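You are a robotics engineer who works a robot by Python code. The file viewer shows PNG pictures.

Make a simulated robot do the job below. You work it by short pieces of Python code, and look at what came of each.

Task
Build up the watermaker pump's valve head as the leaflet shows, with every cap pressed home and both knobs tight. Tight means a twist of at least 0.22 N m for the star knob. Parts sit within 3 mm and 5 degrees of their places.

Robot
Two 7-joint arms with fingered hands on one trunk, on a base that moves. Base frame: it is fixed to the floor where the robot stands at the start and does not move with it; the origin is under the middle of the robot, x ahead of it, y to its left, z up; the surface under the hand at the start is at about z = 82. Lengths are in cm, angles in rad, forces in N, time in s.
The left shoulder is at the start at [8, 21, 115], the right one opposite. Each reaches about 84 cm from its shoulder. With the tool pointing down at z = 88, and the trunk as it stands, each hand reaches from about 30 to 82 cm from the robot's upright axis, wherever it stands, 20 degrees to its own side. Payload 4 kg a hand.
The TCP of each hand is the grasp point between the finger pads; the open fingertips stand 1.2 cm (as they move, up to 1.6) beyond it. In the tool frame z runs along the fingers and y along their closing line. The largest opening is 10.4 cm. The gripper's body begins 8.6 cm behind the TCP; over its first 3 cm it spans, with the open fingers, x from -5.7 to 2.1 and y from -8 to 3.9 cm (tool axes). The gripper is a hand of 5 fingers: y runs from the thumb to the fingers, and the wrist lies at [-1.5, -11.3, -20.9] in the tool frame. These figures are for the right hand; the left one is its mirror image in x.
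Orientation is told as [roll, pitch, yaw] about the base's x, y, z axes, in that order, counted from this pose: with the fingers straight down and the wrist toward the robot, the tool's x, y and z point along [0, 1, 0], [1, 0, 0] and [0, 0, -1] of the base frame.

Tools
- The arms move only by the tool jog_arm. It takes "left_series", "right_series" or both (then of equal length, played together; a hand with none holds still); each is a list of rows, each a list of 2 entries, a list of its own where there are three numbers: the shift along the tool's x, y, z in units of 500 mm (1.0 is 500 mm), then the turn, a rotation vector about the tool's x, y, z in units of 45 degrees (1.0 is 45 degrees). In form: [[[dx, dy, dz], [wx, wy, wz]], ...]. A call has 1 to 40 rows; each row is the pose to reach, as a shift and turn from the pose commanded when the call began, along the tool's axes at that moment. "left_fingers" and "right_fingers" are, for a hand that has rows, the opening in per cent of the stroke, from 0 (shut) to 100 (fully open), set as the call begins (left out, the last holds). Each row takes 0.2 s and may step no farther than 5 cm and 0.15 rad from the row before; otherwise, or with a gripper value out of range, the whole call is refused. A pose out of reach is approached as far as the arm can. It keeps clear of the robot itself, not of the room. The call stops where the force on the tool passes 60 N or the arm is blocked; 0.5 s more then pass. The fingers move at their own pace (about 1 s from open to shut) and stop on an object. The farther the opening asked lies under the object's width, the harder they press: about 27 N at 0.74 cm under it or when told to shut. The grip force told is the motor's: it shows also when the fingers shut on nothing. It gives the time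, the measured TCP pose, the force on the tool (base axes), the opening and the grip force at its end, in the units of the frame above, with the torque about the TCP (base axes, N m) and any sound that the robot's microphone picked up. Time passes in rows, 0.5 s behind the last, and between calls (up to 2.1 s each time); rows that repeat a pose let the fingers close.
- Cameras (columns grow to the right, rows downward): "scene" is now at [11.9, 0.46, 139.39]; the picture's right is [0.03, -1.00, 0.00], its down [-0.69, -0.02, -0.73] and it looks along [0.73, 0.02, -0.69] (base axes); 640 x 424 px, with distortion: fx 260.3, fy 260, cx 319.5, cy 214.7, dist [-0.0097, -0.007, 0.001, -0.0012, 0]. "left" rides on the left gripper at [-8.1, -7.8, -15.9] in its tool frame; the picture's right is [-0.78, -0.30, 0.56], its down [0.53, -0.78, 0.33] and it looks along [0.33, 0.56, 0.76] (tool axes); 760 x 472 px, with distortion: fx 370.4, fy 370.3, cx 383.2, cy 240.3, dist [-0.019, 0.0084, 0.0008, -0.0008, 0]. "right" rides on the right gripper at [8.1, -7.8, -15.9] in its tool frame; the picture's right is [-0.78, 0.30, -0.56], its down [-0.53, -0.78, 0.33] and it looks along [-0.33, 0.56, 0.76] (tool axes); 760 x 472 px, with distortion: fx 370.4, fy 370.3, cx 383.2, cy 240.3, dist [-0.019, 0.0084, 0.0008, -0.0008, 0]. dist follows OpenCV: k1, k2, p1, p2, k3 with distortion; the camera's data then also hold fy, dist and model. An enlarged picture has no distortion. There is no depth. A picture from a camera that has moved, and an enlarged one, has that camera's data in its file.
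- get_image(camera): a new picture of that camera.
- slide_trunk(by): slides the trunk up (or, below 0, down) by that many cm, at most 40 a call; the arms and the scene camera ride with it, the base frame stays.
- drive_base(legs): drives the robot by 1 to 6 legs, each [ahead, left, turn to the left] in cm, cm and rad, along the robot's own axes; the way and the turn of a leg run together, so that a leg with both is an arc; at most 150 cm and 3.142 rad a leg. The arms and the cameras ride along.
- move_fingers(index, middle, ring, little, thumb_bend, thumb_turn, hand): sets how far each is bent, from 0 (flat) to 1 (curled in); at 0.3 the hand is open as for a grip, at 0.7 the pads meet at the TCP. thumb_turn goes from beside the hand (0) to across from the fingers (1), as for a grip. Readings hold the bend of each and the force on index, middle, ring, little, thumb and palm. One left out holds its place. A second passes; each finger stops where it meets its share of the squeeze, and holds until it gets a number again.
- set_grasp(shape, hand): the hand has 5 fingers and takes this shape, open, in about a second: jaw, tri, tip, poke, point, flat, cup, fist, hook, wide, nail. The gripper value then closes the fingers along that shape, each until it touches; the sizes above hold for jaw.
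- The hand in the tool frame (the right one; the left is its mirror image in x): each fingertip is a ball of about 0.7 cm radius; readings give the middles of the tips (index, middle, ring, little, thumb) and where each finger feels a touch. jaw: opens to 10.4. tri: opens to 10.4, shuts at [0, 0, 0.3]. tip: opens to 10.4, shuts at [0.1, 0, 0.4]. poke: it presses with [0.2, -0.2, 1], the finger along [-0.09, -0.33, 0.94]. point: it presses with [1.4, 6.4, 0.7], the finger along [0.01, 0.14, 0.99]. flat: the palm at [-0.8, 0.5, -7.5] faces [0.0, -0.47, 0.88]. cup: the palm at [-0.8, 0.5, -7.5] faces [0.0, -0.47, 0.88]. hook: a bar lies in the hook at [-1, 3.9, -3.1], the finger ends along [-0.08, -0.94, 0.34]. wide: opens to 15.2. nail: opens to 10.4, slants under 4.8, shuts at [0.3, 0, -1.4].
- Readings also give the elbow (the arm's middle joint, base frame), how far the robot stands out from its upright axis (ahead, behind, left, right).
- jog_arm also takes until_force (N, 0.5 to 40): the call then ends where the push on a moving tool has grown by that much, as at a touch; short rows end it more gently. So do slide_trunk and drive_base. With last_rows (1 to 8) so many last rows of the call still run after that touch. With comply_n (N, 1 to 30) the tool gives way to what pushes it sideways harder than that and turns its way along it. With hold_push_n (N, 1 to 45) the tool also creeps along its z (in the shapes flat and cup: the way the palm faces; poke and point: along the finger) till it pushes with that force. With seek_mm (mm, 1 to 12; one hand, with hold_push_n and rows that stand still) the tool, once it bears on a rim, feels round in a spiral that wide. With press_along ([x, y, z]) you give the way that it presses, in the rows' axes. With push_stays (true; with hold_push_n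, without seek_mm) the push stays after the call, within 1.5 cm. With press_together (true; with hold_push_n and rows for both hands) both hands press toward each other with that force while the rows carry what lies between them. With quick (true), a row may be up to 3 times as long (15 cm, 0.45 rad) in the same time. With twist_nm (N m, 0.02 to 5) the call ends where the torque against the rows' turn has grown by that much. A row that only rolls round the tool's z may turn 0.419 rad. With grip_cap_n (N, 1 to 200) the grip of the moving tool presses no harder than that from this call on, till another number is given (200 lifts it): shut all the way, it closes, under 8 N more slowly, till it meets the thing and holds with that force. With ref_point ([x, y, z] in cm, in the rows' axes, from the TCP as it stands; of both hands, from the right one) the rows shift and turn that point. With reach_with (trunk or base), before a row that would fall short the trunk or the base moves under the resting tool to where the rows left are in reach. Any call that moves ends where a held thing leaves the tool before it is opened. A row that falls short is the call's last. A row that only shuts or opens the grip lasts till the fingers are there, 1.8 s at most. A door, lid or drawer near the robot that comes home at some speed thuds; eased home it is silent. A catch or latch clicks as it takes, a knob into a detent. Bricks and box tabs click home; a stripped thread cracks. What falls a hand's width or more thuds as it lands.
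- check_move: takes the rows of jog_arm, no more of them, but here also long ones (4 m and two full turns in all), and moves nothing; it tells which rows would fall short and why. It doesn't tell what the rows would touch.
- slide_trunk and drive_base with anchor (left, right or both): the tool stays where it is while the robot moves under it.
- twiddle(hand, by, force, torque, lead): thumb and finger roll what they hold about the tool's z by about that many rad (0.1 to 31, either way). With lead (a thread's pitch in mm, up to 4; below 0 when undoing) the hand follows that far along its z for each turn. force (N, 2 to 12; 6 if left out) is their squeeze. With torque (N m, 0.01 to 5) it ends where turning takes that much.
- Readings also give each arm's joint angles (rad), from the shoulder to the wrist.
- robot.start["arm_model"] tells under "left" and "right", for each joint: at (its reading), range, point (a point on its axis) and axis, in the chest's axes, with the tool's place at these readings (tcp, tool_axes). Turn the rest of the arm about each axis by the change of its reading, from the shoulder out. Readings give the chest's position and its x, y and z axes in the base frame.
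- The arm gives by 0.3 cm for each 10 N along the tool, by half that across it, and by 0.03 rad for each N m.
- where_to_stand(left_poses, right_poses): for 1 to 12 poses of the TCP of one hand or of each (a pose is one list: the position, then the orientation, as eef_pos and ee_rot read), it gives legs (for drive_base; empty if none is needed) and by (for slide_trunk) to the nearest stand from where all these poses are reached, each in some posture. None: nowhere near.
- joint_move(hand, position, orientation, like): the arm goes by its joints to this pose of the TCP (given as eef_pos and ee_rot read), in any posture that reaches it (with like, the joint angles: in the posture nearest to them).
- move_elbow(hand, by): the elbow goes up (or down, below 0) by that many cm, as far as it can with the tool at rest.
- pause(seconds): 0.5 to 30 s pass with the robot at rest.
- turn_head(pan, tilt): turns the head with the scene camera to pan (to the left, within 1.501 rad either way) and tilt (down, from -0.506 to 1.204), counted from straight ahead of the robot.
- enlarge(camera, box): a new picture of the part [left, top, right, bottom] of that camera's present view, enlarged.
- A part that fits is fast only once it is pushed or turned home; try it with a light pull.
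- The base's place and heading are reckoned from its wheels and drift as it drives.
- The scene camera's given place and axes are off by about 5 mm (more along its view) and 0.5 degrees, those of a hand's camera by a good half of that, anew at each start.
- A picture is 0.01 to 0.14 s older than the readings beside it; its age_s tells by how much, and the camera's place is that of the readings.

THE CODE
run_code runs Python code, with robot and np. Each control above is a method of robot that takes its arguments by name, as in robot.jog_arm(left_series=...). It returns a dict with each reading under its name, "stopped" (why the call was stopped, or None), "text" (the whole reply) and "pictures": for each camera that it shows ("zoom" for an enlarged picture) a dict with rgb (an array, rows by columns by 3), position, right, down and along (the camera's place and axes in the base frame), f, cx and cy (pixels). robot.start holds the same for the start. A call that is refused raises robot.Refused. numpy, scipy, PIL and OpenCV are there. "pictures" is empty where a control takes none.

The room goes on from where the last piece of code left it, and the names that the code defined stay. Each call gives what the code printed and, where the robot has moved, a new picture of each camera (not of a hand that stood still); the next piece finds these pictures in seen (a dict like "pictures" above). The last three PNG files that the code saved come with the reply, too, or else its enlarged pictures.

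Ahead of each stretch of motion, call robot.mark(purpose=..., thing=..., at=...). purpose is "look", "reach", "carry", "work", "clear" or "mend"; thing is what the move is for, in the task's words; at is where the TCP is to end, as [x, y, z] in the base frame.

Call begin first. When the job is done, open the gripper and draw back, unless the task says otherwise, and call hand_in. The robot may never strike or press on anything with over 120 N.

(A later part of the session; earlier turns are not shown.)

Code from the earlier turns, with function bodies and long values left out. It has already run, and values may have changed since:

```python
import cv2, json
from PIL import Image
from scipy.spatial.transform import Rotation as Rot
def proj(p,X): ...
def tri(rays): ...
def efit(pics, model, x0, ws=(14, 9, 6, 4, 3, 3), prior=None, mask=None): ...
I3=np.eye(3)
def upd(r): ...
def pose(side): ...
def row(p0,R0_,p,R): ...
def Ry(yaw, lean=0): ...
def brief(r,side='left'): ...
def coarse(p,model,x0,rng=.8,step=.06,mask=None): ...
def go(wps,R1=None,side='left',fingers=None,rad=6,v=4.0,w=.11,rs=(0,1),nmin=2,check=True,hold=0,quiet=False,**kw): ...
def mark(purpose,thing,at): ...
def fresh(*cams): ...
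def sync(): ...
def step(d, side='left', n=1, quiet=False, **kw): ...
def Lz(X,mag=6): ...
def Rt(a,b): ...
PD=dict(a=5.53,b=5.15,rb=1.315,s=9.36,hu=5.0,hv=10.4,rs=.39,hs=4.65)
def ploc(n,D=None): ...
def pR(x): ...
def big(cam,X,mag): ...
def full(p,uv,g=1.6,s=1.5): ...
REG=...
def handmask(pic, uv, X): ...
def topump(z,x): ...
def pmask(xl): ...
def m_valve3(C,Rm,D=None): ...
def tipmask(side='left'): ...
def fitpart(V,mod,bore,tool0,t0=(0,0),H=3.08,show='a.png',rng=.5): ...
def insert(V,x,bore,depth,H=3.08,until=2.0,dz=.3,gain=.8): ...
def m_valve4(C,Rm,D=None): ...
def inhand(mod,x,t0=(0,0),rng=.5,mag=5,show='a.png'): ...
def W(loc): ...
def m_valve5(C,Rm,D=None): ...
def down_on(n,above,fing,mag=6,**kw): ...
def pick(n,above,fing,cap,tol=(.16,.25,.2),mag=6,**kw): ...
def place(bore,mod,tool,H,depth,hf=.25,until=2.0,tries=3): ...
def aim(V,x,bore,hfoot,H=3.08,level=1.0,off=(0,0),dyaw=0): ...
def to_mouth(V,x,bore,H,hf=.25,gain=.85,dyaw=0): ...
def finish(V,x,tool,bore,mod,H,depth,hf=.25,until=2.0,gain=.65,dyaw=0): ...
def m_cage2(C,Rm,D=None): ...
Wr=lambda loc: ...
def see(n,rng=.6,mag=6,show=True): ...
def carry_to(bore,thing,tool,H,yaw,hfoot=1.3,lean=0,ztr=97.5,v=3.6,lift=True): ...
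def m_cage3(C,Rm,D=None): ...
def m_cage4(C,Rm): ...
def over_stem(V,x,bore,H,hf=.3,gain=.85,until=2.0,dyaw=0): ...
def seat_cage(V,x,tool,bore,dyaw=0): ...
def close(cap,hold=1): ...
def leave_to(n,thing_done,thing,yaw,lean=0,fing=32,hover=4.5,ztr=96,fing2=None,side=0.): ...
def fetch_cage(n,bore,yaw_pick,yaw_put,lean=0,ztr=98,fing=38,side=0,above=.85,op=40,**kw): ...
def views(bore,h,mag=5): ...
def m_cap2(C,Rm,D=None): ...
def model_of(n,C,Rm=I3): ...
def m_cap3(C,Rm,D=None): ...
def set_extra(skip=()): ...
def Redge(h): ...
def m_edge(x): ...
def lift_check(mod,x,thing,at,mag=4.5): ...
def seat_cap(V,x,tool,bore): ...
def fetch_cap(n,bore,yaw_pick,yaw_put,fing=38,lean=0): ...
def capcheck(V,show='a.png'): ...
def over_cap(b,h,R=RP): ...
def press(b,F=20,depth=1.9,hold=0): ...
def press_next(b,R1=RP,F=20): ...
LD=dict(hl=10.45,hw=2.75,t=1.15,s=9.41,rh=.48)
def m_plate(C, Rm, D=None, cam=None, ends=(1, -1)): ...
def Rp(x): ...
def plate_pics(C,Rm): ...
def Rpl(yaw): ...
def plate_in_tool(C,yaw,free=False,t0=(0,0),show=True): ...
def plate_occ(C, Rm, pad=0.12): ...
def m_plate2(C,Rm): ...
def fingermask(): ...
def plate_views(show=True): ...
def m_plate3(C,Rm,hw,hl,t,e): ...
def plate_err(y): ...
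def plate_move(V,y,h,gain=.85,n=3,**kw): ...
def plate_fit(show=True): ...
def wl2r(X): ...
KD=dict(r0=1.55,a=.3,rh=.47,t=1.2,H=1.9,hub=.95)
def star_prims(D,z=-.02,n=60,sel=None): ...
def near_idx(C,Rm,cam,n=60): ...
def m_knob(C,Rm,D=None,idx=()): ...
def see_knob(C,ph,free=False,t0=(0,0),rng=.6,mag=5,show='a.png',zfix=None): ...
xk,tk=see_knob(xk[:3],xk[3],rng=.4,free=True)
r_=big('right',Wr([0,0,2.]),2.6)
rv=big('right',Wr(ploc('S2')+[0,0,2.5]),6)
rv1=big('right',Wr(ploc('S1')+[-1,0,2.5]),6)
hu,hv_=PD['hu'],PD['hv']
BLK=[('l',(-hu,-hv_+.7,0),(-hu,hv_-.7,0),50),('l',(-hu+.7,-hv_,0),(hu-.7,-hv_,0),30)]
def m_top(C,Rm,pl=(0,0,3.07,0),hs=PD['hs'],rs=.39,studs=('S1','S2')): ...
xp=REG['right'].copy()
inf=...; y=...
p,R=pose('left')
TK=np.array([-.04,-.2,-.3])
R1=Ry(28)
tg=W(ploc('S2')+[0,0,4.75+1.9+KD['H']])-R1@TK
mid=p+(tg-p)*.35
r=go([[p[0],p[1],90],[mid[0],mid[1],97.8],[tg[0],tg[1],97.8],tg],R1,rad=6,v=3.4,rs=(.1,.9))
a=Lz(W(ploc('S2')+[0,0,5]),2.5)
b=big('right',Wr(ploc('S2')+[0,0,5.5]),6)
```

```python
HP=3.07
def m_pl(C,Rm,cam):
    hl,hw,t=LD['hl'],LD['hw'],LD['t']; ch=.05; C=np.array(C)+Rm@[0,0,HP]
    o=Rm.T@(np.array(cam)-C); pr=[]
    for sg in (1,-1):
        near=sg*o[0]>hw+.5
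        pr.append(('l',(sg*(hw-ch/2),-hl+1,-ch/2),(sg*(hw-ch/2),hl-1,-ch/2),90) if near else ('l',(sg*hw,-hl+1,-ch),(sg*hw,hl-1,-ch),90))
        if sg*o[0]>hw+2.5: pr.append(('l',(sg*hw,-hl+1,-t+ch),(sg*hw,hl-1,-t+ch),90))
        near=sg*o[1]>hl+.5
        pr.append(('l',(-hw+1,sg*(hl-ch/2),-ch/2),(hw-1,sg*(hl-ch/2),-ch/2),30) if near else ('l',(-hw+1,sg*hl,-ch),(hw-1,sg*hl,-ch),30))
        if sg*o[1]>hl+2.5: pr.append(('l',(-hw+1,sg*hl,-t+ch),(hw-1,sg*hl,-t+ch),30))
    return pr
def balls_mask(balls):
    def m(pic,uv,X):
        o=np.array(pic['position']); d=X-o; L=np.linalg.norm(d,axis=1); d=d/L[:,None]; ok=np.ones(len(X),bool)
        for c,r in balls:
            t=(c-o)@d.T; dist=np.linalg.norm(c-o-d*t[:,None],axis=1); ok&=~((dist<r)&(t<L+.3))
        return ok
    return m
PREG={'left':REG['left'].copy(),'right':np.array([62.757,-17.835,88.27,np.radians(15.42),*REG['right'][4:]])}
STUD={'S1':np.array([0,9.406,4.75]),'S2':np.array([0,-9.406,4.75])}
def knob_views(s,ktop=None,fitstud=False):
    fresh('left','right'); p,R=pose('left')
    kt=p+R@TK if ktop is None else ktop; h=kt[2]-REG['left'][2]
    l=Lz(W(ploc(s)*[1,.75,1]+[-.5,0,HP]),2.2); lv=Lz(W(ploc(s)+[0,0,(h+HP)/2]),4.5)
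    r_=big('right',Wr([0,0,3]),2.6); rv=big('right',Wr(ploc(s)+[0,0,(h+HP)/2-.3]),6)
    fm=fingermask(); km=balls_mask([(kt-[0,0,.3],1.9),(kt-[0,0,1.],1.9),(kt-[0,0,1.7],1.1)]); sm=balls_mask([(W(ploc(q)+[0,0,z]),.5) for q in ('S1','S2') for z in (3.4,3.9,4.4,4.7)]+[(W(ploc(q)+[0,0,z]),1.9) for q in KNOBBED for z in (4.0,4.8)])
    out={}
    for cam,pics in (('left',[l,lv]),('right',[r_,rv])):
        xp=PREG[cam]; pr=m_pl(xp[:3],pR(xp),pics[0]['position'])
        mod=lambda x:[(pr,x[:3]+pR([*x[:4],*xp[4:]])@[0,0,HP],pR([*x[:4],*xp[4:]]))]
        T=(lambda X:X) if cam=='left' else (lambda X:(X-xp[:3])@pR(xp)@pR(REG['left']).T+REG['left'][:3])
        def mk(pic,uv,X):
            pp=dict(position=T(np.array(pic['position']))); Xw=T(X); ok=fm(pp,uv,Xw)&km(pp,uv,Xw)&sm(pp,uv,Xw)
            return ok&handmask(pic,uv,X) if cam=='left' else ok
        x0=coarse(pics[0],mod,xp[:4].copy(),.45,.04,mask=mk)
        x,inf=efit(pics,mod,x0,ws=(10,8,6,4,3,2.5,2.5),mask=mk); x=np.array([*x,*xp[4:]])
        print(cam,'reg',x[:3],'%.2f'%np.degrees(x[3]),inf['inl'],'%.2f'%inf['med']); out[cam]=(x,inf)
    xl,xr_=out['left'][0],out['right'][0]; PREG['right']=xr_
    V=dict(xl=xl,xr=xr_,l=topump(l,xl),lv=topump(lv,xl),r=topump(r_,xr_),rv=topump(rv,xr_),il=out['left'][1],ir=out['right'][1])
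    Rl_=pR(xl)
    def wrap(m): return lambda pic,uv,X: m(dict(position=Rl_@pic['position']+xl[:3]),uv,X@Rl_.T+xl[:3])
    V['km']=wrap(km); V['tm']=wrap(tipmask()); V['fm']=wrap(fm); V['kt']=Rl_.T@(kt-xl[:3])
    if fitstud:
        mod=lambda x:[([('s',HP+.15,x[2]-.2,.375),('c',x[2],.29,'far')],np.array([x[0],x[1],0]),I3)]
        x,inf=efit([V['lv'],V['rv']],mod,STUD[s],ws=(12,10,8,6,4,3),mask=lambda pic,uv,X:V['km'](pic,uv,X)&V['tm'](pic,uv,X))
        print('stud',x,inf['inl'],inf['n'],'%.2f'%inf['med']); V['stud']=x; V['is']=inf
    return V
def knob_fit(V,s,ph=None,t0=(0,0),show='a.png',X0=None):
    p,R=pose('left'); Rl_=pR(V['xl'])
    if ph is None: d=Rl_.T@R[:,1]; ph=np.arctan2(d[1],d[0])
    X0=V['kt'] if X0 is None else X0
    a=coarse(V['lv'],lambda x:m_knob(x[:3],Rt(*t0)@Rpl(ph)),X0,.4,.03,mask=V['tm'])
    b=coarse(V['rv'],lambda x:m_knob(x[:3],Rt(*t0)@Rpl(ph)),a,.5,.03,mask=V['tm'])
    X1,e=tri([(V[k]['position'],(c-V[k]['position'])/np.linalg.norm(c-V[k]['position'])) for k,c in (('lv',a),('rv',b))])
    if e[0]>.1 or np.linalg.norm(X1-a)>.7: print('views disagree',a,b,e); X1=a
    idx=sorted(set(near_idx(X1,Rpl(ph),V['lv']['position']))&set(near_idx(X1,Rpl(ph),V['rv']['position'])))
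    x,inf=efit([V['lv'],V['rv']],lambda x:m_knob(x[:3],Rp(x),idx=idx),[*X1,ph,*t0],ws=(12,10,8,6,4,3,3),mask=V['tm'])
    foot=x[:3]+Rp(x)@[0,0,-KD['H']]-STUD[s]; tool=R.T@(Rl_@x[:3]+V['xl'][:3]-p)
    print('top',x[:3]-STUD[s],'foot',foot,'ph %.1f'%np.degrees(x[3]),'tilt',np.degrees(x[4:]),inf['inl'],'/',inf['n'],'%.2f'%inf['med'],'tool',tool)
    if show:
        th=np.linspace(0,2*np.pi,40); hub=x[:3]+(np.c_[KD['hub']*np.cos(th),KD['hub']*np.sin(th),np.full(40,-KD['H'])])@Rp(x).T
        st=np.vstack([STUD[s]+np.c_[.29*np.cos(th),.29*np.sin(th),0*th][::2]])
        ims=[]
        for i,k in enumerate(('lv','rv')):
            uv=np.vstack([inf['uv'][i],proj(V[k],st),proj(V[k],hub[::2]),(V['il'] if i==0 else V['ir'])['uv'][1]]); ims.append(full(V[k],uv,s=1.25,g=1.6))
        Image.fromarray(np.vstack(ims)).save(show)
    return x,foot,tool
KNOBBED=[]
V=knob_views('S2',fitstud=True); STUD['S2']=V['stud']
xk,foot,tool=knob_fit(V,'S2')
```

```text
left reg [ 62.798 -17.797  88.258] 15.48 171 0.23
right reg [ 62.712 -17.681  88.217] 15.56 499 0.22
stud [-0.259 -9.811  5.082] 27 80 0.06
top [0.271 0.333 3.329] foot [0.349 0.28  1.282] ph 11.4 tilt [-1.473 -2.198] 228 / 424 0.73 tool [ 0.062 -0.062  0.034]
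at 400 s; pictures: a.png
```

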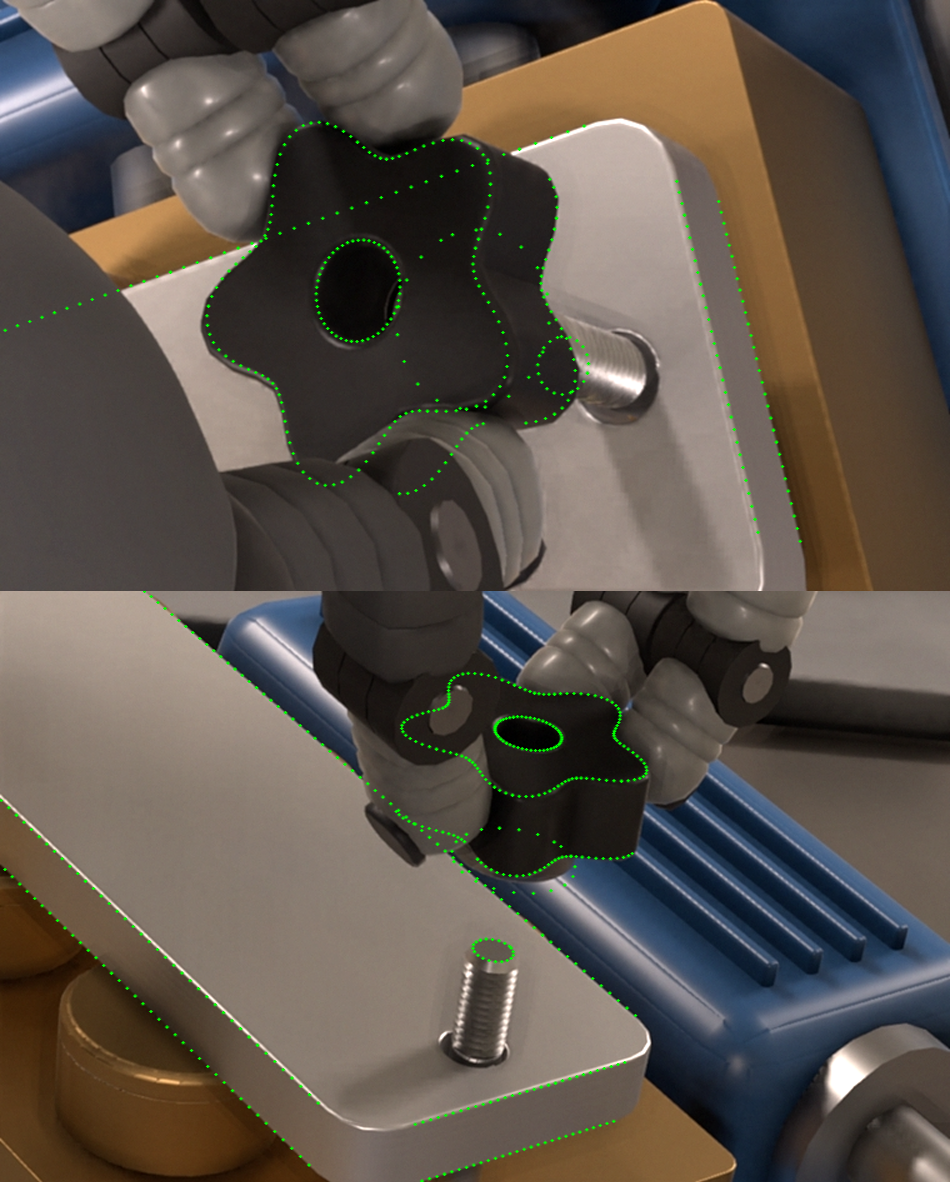

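```python
def knob_occ(x):
    bl=[(x[:3]+Rp(x)@[1.3*np.cos(a),1.3*np.sin(a),z],.55) for a in np.arange(5)*2*np.pi/5 for z in (-.3,-.9,-1.1)]+[(x[:3]+Rp(x)@[0,0,z],r) for z,r in ((-.5,1.3),(-1.,1.25),(-1.6,.95))]
    return balls_mask(bl)
ko=knob_occ(xk); mk=lambda pic,uv,X:ko(pic,uv,X)&V['tm'](pic,uv,X)
# hole in the plate, per view and both
for ks in (['lv'],['rv']):
    h,inf=efit([V[k] for k in ks],lambda h:[([('c',-.02,.49,'near')],np.array([h[0],h[1],HP]),I3)],[0,-9.48],ws=(8,6,4,3),mask=mk); print('hole',ks,h,inf['inl'],inf['n'])
mod=lambda x:[([('s',HP+.2,4.5,.372)],np.array([x[0],x[1],0]),I3)]
for ks in (['lv'],['rv']):
    h,inf=efit([V[k] for k in ks],mod,[0.05,-9.48],ws=(8,6,4,3),mask=mk,prior=lambda x:(x-[0.05,-9.48])/2); 
    o=V[ks[0]]['position'][:2]-h; o/=np.linalg.norm(o); print('stud',ks,h,'view dir',o,'across',(h-[0,-9.48])@[-o[1],o[0]],inf['inl'],inf['n'])
hs,inf=efit([V['rv']],lambda z:[([('c',z[0],.28,'all')],np.array([h[0],h[1],0]),I3)],[4.75],ws=(12,8,6,4,3)); print('stud top',hs,inf['inl'])
idx=sorted(set(near_idx(xk[:3],Rpl(xk[3]),V['lv']['position']))&set(near_idx(xk[:3],Rpl(xk[3]),V['rv']['position'])))
y,inf=efit([V['lv'],V['rv']],lambda y:m_knob(y[:3],Rp(y),dict(KD,r0=y[6],a=y[7],rh=y[8],t=y[9]),idx),[*xk,1.5,.27,.466,1.28],ws=(8,6,4,3,3),mask=V['tm'])
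print(y[:3],np.degrees(y[3:6]),y[6:],inf['inl'],inf['med'])
hb,i2=efit([V['rv']],lambda h:[([('c',-h[0],h[1],'near')],y[:3],Rp(y))],[1.8,.87],ws=(8,6,4,3),mask=V['tm']); print('hub',hb,i2['inl'])
c=proj(V['rv'],y[None,:3])[0].astype(int)
im=np.clip((V['rv']['rgb']/255.)**.55*300,0,255).astype(np.uint8)[c[1]-70:c[1]+160,c[0]-160:c[0]+160]
Image.fromarray(cv2.resize(im,None,fx=3.5,fy=3.5,interpolation=cv2.INTER_CUBIC)).save('b.png')
```

```text
hole ['lv'] [-0.024 -9.49 ] 23 24
hole ['rv'] [-0.018 -9.48 ] 24 24
stud ['lv'] [-0.173 -9.883] view dir [-0.521 -0.854] across 0.062146833480460816 11 16
stud ['rv'] [ 0.477 -9.025] view dir [-0.666 -0.746] across 0.05297572701663631 13 16
stud top [4.748] 8
[ 0.001 -9.454  8.412] [12.796 -1.338 -0.885] [1.512 0.282 0.474 1.259] 238 0.5913435671113674
hub [1.86  0.889] 15
at 400 s; pictures: b.png
```

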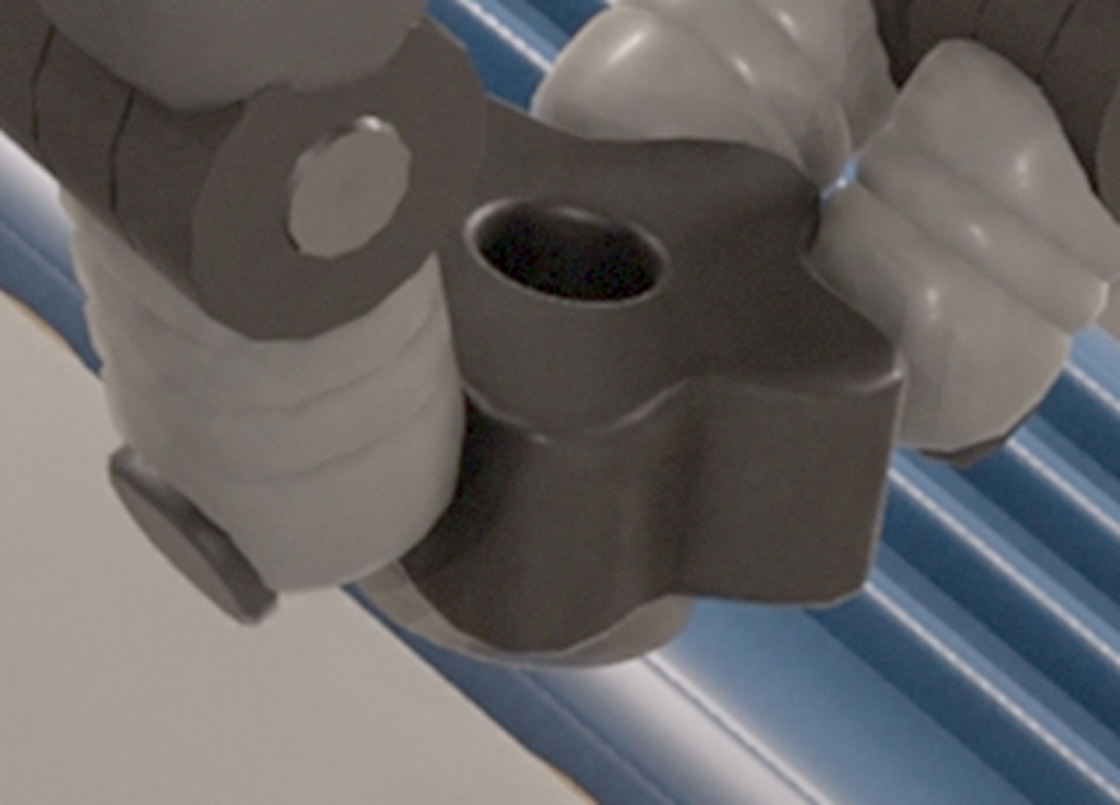

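```python
KD.update(r0=1.51,a=.28,rh=.472,t=1.26,H=1.86,hub=.885); TK=np.array([.04,-.08,-.02])
hs,inf=efit([V['rv']],lambda z:[([('c',z[0],.28,'all')],np.array([.054,-9.5,0]),I3)],[4.75],ws=(12,8,6,4,3)); print('stud top',hs,inf['inl'])
STUD['S2']=np.array([.054,-9.5,hs[0]])
xk,foot,tool=knob_fit(V,'S2',show=None)
top=xk[:3]-STUD['S2']; e=(top+foot)[:2]/2
r=step(pR(V['xl'])@np.array([-.8*e[0],-.8*e[1],.25-foot[2]]),n=3)
V=knob_views('S2'); xk,foot,tool=knob_fit(V,'S2')
```

```text
stud top [4.805] 39
top [-0.054  0.044  3.609] foot [-0.025  0.002  1.749] ph 12.8 tilt [-1.279 -0.903] 241 / 424 0.58 tool [ 0.085 -0.069  0.031]
t 402.0 stopped None | eef_pos [65.35, -26.85, 95.2] ee_rot [0.004, -0.004, 0.477] wrist_force [0.0, 0.3, 0.6] wrist_torque [0.02, 0.02, -0.03] width 2.17 grasp_force 7.9 finger forces [4.1, 4.8, 0.0, 0.0, 7.8, 0.0]
    left joints allow a turn about the tool's z of: [2.793, -0.175]
left reg [ 62.73  -17.739  88.262] 15.60 136 0.17
right reg [ 62.722 -17.669  88.204] 15.58 458 0.24
top [-0.082  0.103  2.161] foot [-0.047  0.055  0.302] ph 12.4 tilt [-1.486 -1.054] 236 / 424 0.63 tool [ 0.077 -0.079  0.003]
at 402 s; pictures: scene, left, a.png
```

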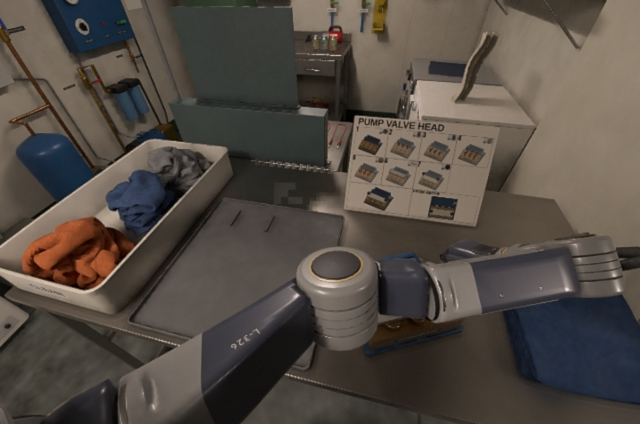

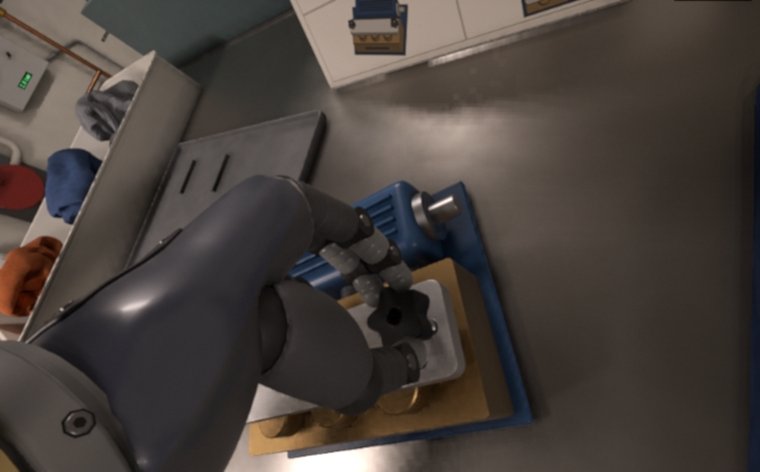

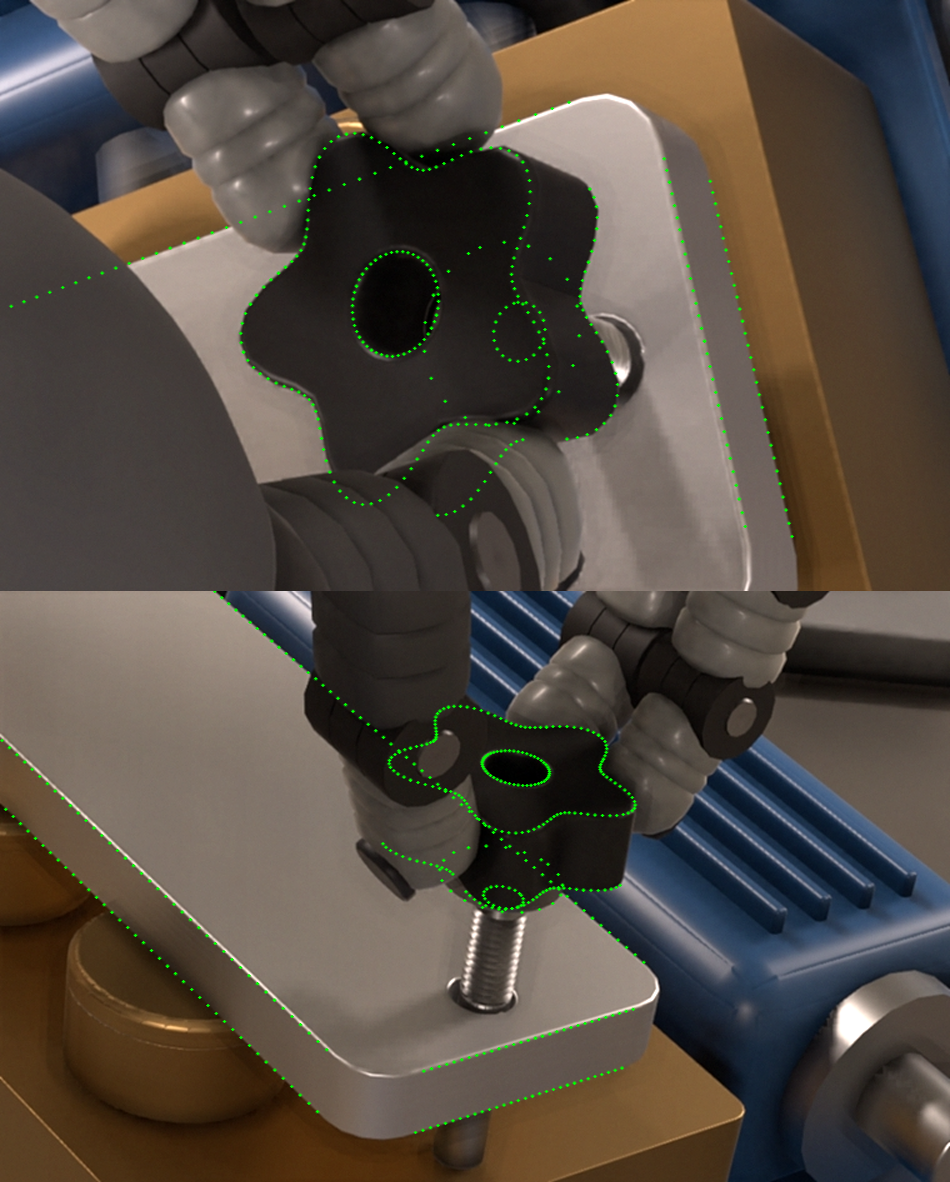

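```python
p,R=pose('left'); lat=pR(V['xl'])@np.array([-.85*foot[0],-.85*foot[1],0])
zs=[.1]+list(np.arange(.3,2.15,.2))
r=upd(robot.jog_arm(left_series=[row(p,R,p+lat-[0,0,z],R) for z in zs],until_force=2.5)); brief(r); print(pose('left')[0]-p,r.get('left_touch'),[l for l in r['text'].split('\n') if l.startswith('heard')])
V=knob_views('S2'); xk,foot,tool=knob_fit(V,'S2')
```

```text
t 404.4 stopped stopped in row 10 (left hand): the force on the tool changed by as much as was asked; the commanded pose now lies on the row's line, as far along as the tool got | eef_pos [65.42, -26.96, 93.72] ee_rot [0.005, -0.004, 0.477] wrist_force [1.9, 1.9, -1.5] wrist_torque [0.02, 0.0, 0.0] width 2.17 grasp_force 8.2 finger forces [4.7, 6.4, 0.0, 0.0, 7.1, 0.1]
    left joints allow a turn about the tool's z of: [2.793, -0.175] / stopped in row 10 (left hand): the force on the tool changed by as much as was asked; the commanded pose now lies on the row's line, as far along as the tool got
[ 0.07 -0.11 -1.48] [[-0.5, 1.57, 0.35], [0.53, 1.5, 0.44], None, None, [0.02, -1.52, 0.28]] []
left reg [ 62.739 -17.651  88.008] 15.70 61 0.16
right reg [ 62.72  -17.67   88.205] 15.59 428 0.27
top [0.093 0.163 0.551] foot [ 0.044  0.136 -1.308] ph 11.9 tilt [-0.855  1.512] 197 / 424 0.62 tool [0.305 0.156 0.39 ]
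at 404 s; pictures: scene, left, a.png
```

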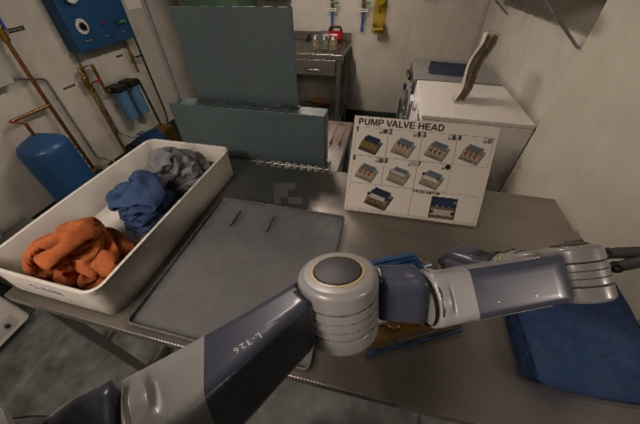

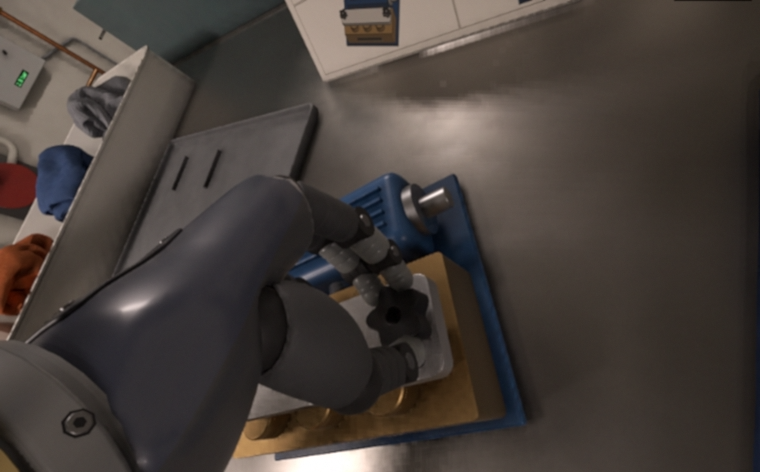

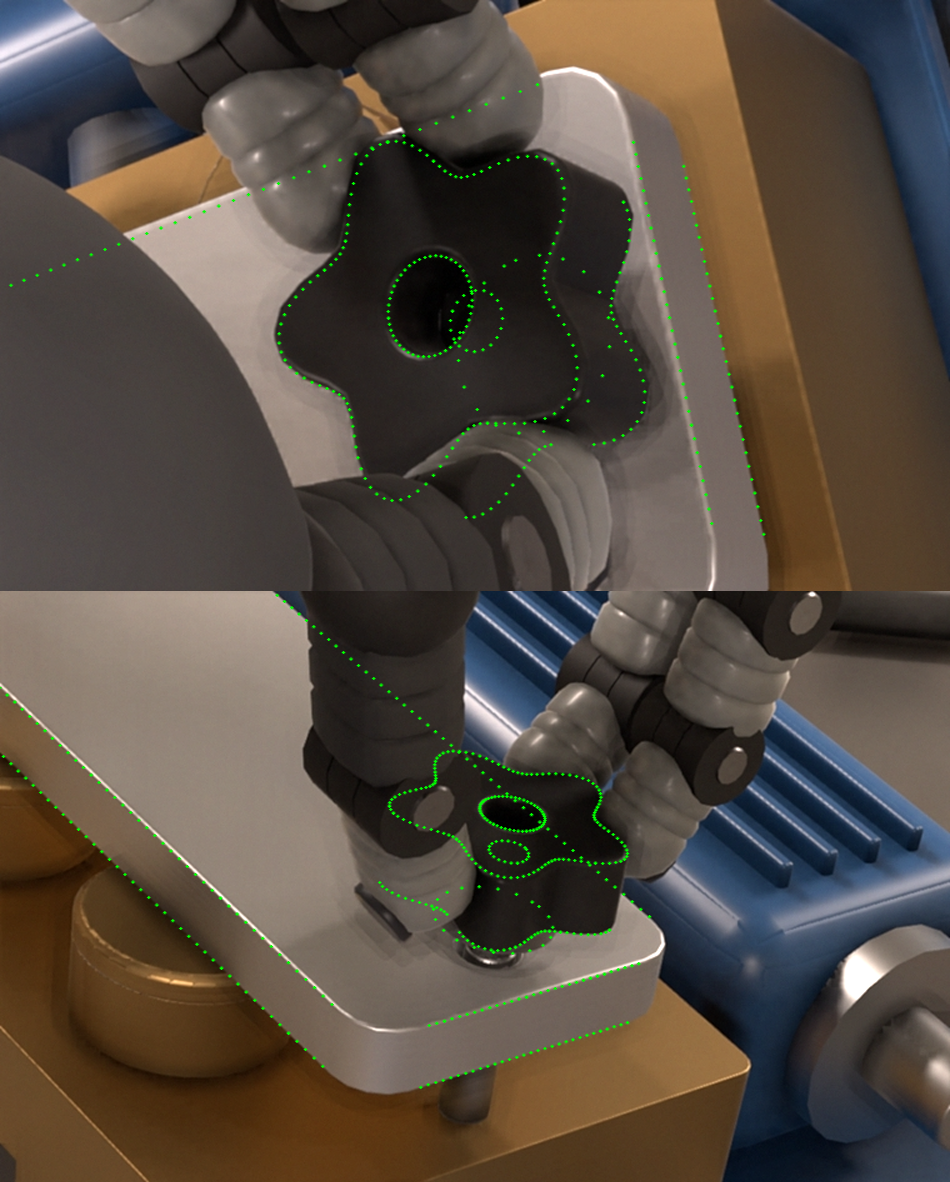

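```python
def knob_h(s,z0,show='b.png',scan=True):
    fresh('right'); xr_=PREG['right']; p,R=pose('left')
    r_=big('right',Wr([0,0,3]),2.6); rv=big('right',Wr(ploc(s)+[0,0,4.]),6)
    xp=xr_; pr=m_pl(xp[:3],pR(xp),r_['position']); kt=W([*STUD[s][:2],z0])
    T=lambda X:(X-xp[:3])@pR(xp)@pR(REG['left']).T+REG['left'][:3]
    fm=fingermask(); km=balls_mask([(W(ploc(q)+[0,0,z]),1.9) for q in set(KNOBBED+[s]) for z in (4.0,4.9)]+[(W(ploc(q)+[0,0,z]),.5) for q in ('S1','S2') for z in (3.4,3.9,4.4,4.7)]); tm=tipmask()
    mk=lambda pic,uv,X: fm(dict(position=T(np.array(pic['position']))),uv,T(X))&km(dict(position=T(np.array(pic['position']))),uv,T(X))
    x,ir=efit([r_,rv],lambda x:[(pr,x[:3]+pR([*x[:4],*xp[4:]])@[0,0,HP],pR([*x[:4],*xp[4:]]))],xp[:4],ws=(10,8,6,4,3,2.5),mask=mk); x=np.array([*x,*xp[4:]])
    pv=topump(rv,x); m2=lambda pic,uv,X: tm(dict(position=W(pic['position'])),uv,X@pR(REG['left']).T+REG['left'][:3])
    best=[]
    for ph in np.radians(np.arange(0,72,8)):
        idx=near_idx([*STUD[s][:2],z0],Rpl(ph),pv['position'])
        for zz in (z0-.2,z0,z0+.1):
            y,inf=efit([pv],lambda y:m_knob([*STUD[s][:2],y[0]],Rpl(y[1]),idx=idx),[zz,ph],ws=(8,6,4,3),mask=m2); best.append((inf['inl']-20*inf['med'],y,inf))
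    best.sort(key=lambda t:-t[0]); _,y,inf=best[0]
    print('knob',s,'top %.3f gap %.3f phase %.1f'%(y[0],y[0]-KD['H']-HP,np.degrees(y[1])%72),inf['inl'],'%.2f'%inf['med'],'| plate reg',x[:3]-xp[:3],ir['inl'],'%.2f'%ir['med'])
    if show: Image.fromarray(full(pv,np.vstack([inf['uv'][0],ir['uv'][1]]),s=1.25,g=1.7)).save(show)
    return y
y0=knob_h('S2',5.4,show=None)
def roll_rows(A,ang,ctr=(0,0),pitch=.125,w=.3,shift=0):
    # turn the tool clockwise (seen from above) by ang about the upright axis through A
    p,R=pose('left'); n=int(np.ceil(abs(ang)/w-1e-6)); rows=[]
    for i in range(1,n+1):
        a=ang*i/n; Ri=R@Rot.from_euler('z',a).as_matrix()
        pi=np.array([A[0],A[1],p[2]-pitch*a/2/np.pi-shift*i/n])-Ri@np.array([ctr[0],ctr[1],0])
        rows.append(row(p,R,pi,Ri))
    return rows
p,R=pose('left'); A=p+R@np.array([.1,.03,0])
mark('work','star knob',A-[0,0,.45])
rows=roll_rows(A,np.radians(72),(.06,-.07),w=.145,shift=.04)
r=upd(robot.jog_arm(left_series=rows,twist_nm=.15)); brief(r); print(r.get('left_touch'),[l for l in r['text'].split('\n') if l.startswith('heard')])
y1=knob_h('S2',y0[0])
```

```text
knob S2 top 5.458 gap 0.528 phase 14.0 86 0.76 | plate reg [-0.003 -0.008  0.004] 408 0.26
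t 406.6 stopped None | eef_pos [65.45, -27.07, 93.68] ee_rot [0.004, -0.003, -0.773] wrist_force [0.8, 0.0, -4.4] wrist_torque [0.03, 0.0, -0.02] width 2.06 grasp_force 7.6 finger forces [3.8, 6.3, 0.1, 0.1, 7.7, 0.1]
    left joints allow a turn about the tool's z of: [1.571, -1.396]
[[-0.51, 1.43, 0.38], [0.49, 1.48, 0.37], None, None, [-0.06, -1.47, 0.28]] []
knob S2 top 5.447 gap 0.517 phase 15.5 130 0.83 | plate reg [-0.006  0.004 -0.014] 405 0.25
at 407 s; pictures: scene, left, b.png
```

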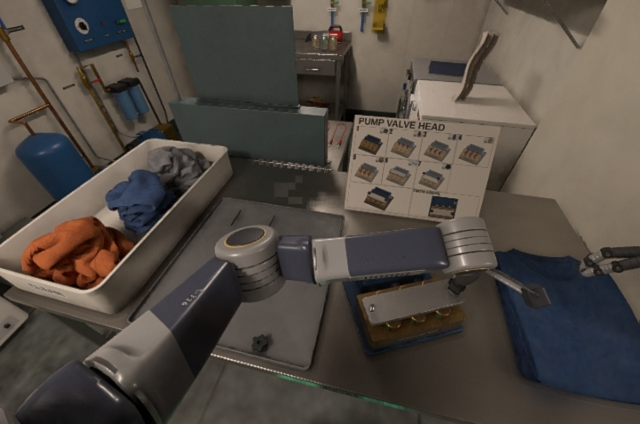

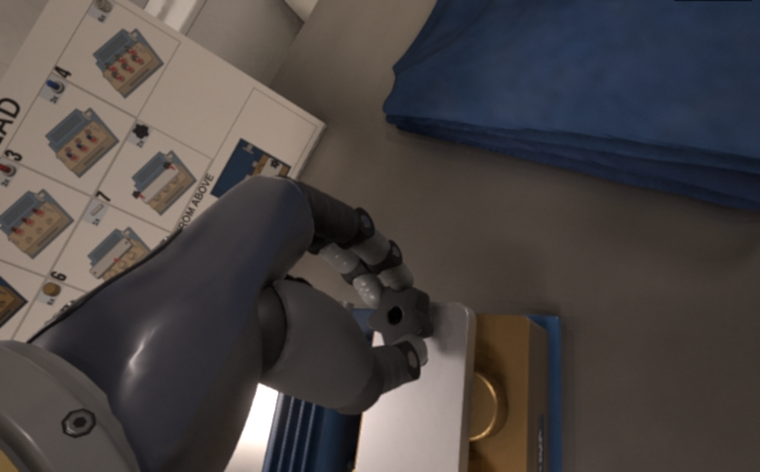

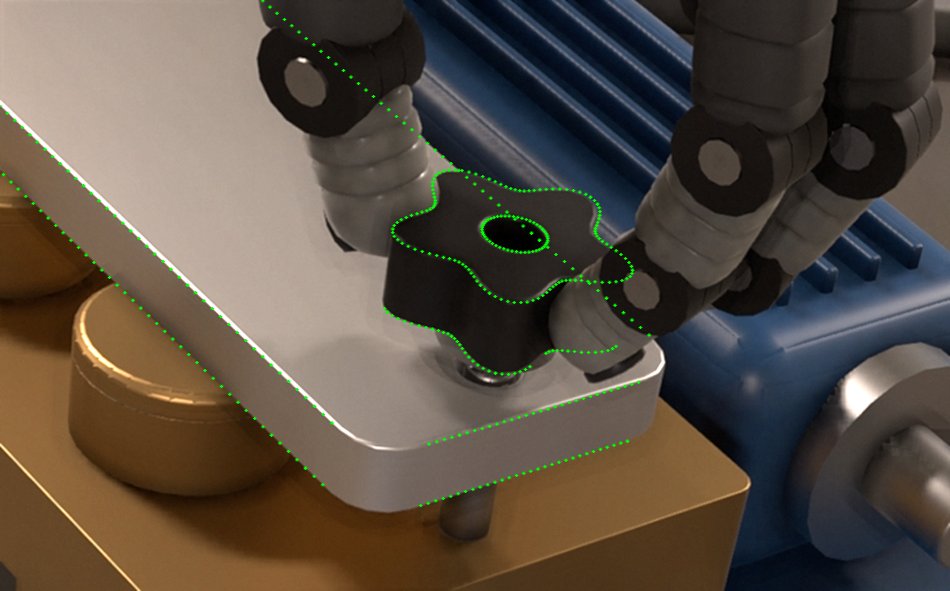

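```python
REFP=[.06,-.07,0.]
def rrows(ang,dz,w=.33,lead=0,tail=0):
    # pure roll about the tool's z (clockwise from above for ang>0), sinking by dz cm; eased at both ends
    n=int(np.ceil(abs(ang)/w-1e-6))+1; wt=np.ones(n); wt[0]=wt[-1]=.5; f=np.cumsum(wt)/wt.sum()
    rows=[[[0.,0.,0.],[0.,0.,0.]]]*lead+[[[0.,0.,float(dz*k/50)],[0.,0.,float(ang*k/(np.pi/4))]] for k in f]
    return rows+[rows[-1]]*tail
def hs(r): return [l for l in r['text'].split('\n') if l.startswith('heard')]
def short(r): print('t %.1f'%r['t'],r['stopped'] and r['stopped'][:70],r['left_eef_pos'],'yaw %.1f'%np.degrees(r['left_ee_rot'][2]),'F',r['left_wrist_force'],'T',r['left_wrist_torque'],'ff',[r['left_finger forces'][i] for i in (0,1,4)],'w',r['left_width'],hs(r))
def turn(deg,shut=True,twist=.12,cap=8,w=.33,pitch=.125,dz=0,tail=0):
    a=np.radians(deg); kw=dict(left_fingers=0.,grip_cap_n=cap) if shut else {}
    r=upd(robot.jog_arm(left_series=rrows(a,dz+pitch*deg/360,w,lead=1 if shut else 0,tail=tail),ref_point=REFP,twist_nm=twist,**kw)); short(r); return r
def back(deg,dz=0,w=.4,fing=43.):
    r=upd(robot.jog_arm(left_series=rrows(-np.radians(deg),dz,w,lead=1),ref_point=REFP,left_fingers=float(fing))); short(r); return r
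r=turn(72,shut=False,dz=.08)
y2=knob_h('S2',y1[0],show=None)
if not r['stopped']:
    r=back(144,dz=.2)
    y3=knob_h('S2',y2[0])
```

```text
t 407.9 None [65.31, -26.97, 93.76] yaw -116.6 F [2.3, -0.6, -0.7] T [-0.01, -0.03, 0.03] ff [3.0, 6.8, 8.7] w 2.13 []
knob S2 top 5.249 gap 0.319 phase 14.1 16 0.38 | plate reg [-0.013 -0.07   0.04 ] 439 0.27
t 411.0 None [65.45, -27.01, 93.52] yaw 27.8 F [1.2, 0.7, 0.5] T [-0.02, -0.01, 0.04] ff [0.0, 0.0, 0.1] w 4.46 []
knob S2 top 5.419 gap 0.489 phase 11.0 121 0.79 | plate reg [ 0.021  0.02  -0.002] 409 0.27
at 411 s; pictures: scene, left, b.png
```

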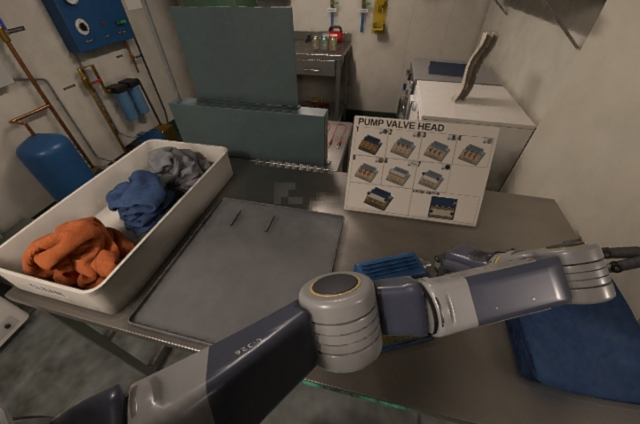

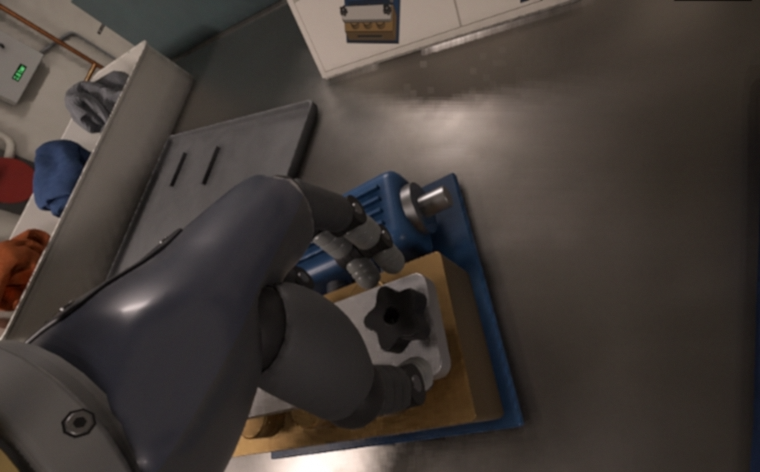

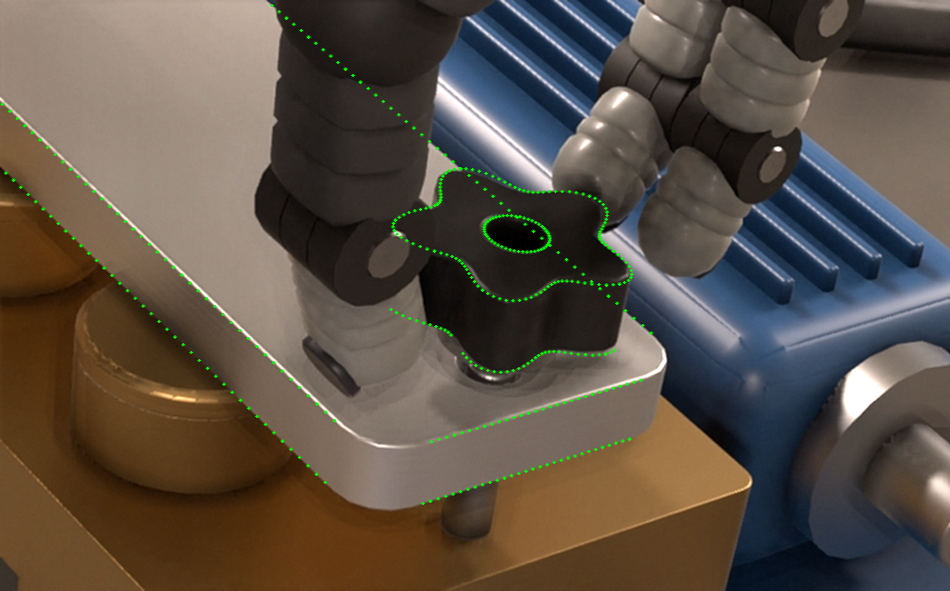

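```python
def knob_tool(s,z):
    # the knob's top in the tool frame, from the left hand's camera
    fresh('left'); p,R=pose('left'); C=p+R@np.array([.05,-.07,-.25]); zz=Lz(C-[0,0,.5],5); tm=tipmask(); d=R[:,1]; ph=np.arctan2(d[1],d[0]); best=[]
    for dp in np.radians([0,-18,18,36]):
        x0=coarse(zz,lambda x:m_knob(x[:3],Rpl(ph+dp)),C,.45,.04,mask=tm); idx=near_idx(x0,Rpl(ph+dp),zz['position'])
        x,inf=efit([zz],lambda x:m_knob(x[:3],Rpl(x[3]),idx=idx),[*x0,ph+dp],ws=(14,10,8,6,4,3,3),mask=tm); best.append((inf['inl'],x,inf))
    best.sort(key=lambda t:-t[0]); _,x,inf=best[0]; t=R.T@(x[:3]-p); off=(np.degrees(ph-x[3])+36)%72-36
    print('   in tool',t,'lobe cw of tool y by %.1f'%off,inf['inl']); return t,off
t,off=knob_tool('S2',y3[0]); y=y3
for k in range(2):
    r=turn(144)
    if r['stopped']: break
    r=back(144)
    if r['stopped']: break
    y=knob_h('S2',y[0]-.05); t,off=knob_tool('S2',y[0])
```

```text
in tool [ 0.177  0.008 -0.067] lobe cw of tool y by -1.5 133
t 414.1 None [65.31, -27.03, 93.46] yaw -116.2 F [0.0, -0.4, 0.5] T [0.0, -0.03, 0.05] ff [2.5, 5.8, 6.1] w 2.33 []
t 417.2 None [65.61, -26.91, 93.43] yaw 27.8 F [-0.6, -0.4, 0.6] T [-0.03, 0.01, -0.04] ff [0.1, 0.1, 0.0] w 4.37 []
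knob S2 top 5.376 gap 0.446 phase 11.9 112 0.70 | plate reg [ 0.008  0.007 -0.002] 404 0.27
   in tool [ 0.142 -0.011 -0.032] lobe cw of tool y by -2.9 128
t 420.6 None [65.31, -27.07, 93.35] yaw -116.4 F [0.4, -1.4, -0.4] T [-0.03, 0.01, 0.03] ff [3.4, 5.2, 5.3] w 2.32 []
t 423.9 None [65.61, -26.87, 93.51] yaw 27.8 F [-0.4, 0.5, -0.3] T [0.01, 0.02, -0.01] ff [0.0, 0.0, 0.0] w 4.51 []
knob S2 top 5.324 gap 0.394 phase 13.0 112 0.72 | plate reg [-0.003 -0.019  0.004] 409 0.28
   in tool [ 0.138 -0.082 -0.024] lobe cw of tool y by -3.5 138
at 424 s; pictures: scene, b.png
```

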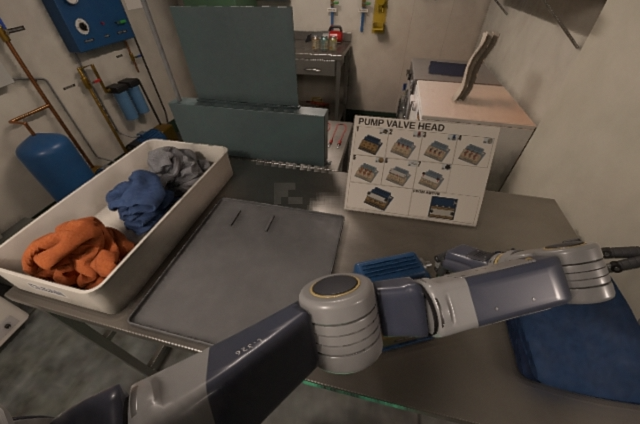

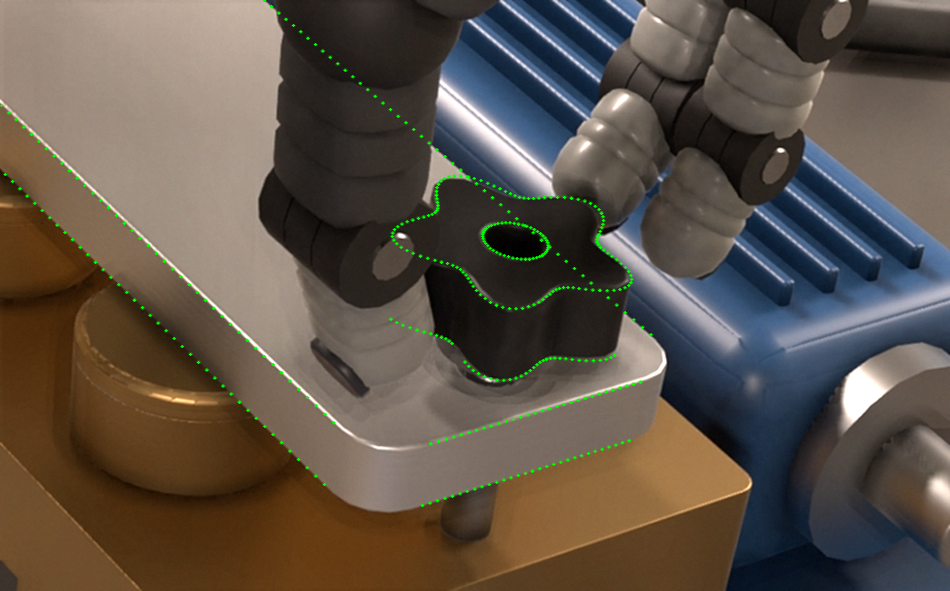

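```python
for k in range(5):
    r=turn(144)
    if r['stopped']: break
    r=back(144,dz=.1 if k<2 else 0)
    if r['stopped']: break
    y=knob_h('S2',y[0]-.05); t,off=knob_tool('S2',y[0])
    if np.hypot(t[0]-.08,t[1]+.07)>.25 or abs(off)>12: print('check'); break
```

```text
t 427.4 None [65.25, -27.02, 93.38] yaw -116.5 F [-1.2, -1.5, 0.0] T [-0.01, -0.02, 0.01] ff [3.7, 7.0, 7.2] w 2.28 []
t 430.5 None [65.75, -26.94, 93.19] yaw 27.8 F [0.7, -0.7, -0.1] T [-0.01, 0.0, -0.01] ff [0.1, 0.0, 0.0] w 4.56 []
knob S2 top 5.271 gap 0.341 phase 13.9 111 0.84 | plate reg [ 0.021  0.015 -0.005] 407 0.27
   in tool [ 0.188 -0.124 -0.096] lobe cw of tool y by -3.4 129
t 433.8 None [65.32, -26.96, 93.26] yaw -116.5 F [-1.0, -2.6, -0.4] T [0.01, 0.0, 0.0] ff [5.6, 4.1, 4.4] w 2.24 []
t 436.9 None [65.5, -26.98, 93.15] yaw 27.7 F [0.4, -0.1, 0.2] T [-0.01, 0.02, -0.02] ff [0.1, 0.0, 0.0] w 4.51 []
knob S2 top 5.218 gap 0.288 phase 11.4 118 0.87 | plate reg [ 0.023  0.023 -0.008] 406 0.27
   in tool [ 0.119 -0.056 -0.312] lobe cw of tool y by -1.6 128
t 440.4 None [65.29, -26.91, 93.18] yaw -116.5 F [2.2, -0.9, 0.1] T [0.0, -0.01, 0.03] ff [2.7, 5.3, 5.5] w 2.23 []
t 443.5 None [65.44, -27.01, 93.16] yaw 27.8 F [-0.4, -0.4, 0.8] T [-0.02, -0.02, 0.04] ff [0.0, 0.0, 0.1] w 4.51 []
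knob S2 top 5.165 gap 0.235 phase 11.5 112 0.86 | plate reg [ 0.017  0.006 -0.007] 404 0.28
   in tool [ 0.144  0.05  -0.23 ] lobe cw of tool y by -2.2 125
t 447.0 None [65.34, -26.96, 93.1] yaw -116.1 F [0.6, 0.2, 0.8] T [0.02, -0.02, 0.07] ff [3.0, 5.0, 7.3] w 2.45 []
t 450.1 None [65.52, -27.09, 93.12] yaw 27.8 F [-0.8, 0.5, -0.2] T [-0.04, -0.02, -0.03] ff [0.1, 0.0, 0.0] w 4.51 []
knob S2 top 5.124 gap 0.194 phase 12.2 104 0.83 | plate reg [0.01  0.014 0.004] 400 0.27
   in tool [ 0.154 -0.011 -0.202] lobe cw of tool y by -3.2 126
t 453.2 None [65.34, -26.96, 93.0] yaw -116.4 F [0.6, -2.3, -0.6] T [-0.02, 0.0, 0.04] ff [3.5, 6.6, 6.6] w 2.27 []
t 456.4 None [65.63, -27.02, 93.0] yaw 27.8 F [0.3, -0.6, -0.6] T [-0.04, -0.01, 0.02] ff [0.0, 0.0, 0.0] w 4.42 []
knob S2 top 5.050 gap 0.120 phase 18.4 106 0.96 | plate reg [ 0.017  0.009 -0.009] 404 0.27
   in tool [ 0.179 -0.092 -0.192] lobe cw of tool y by -3.9 118
at 456 s; pictures: scene, left, b.png
```

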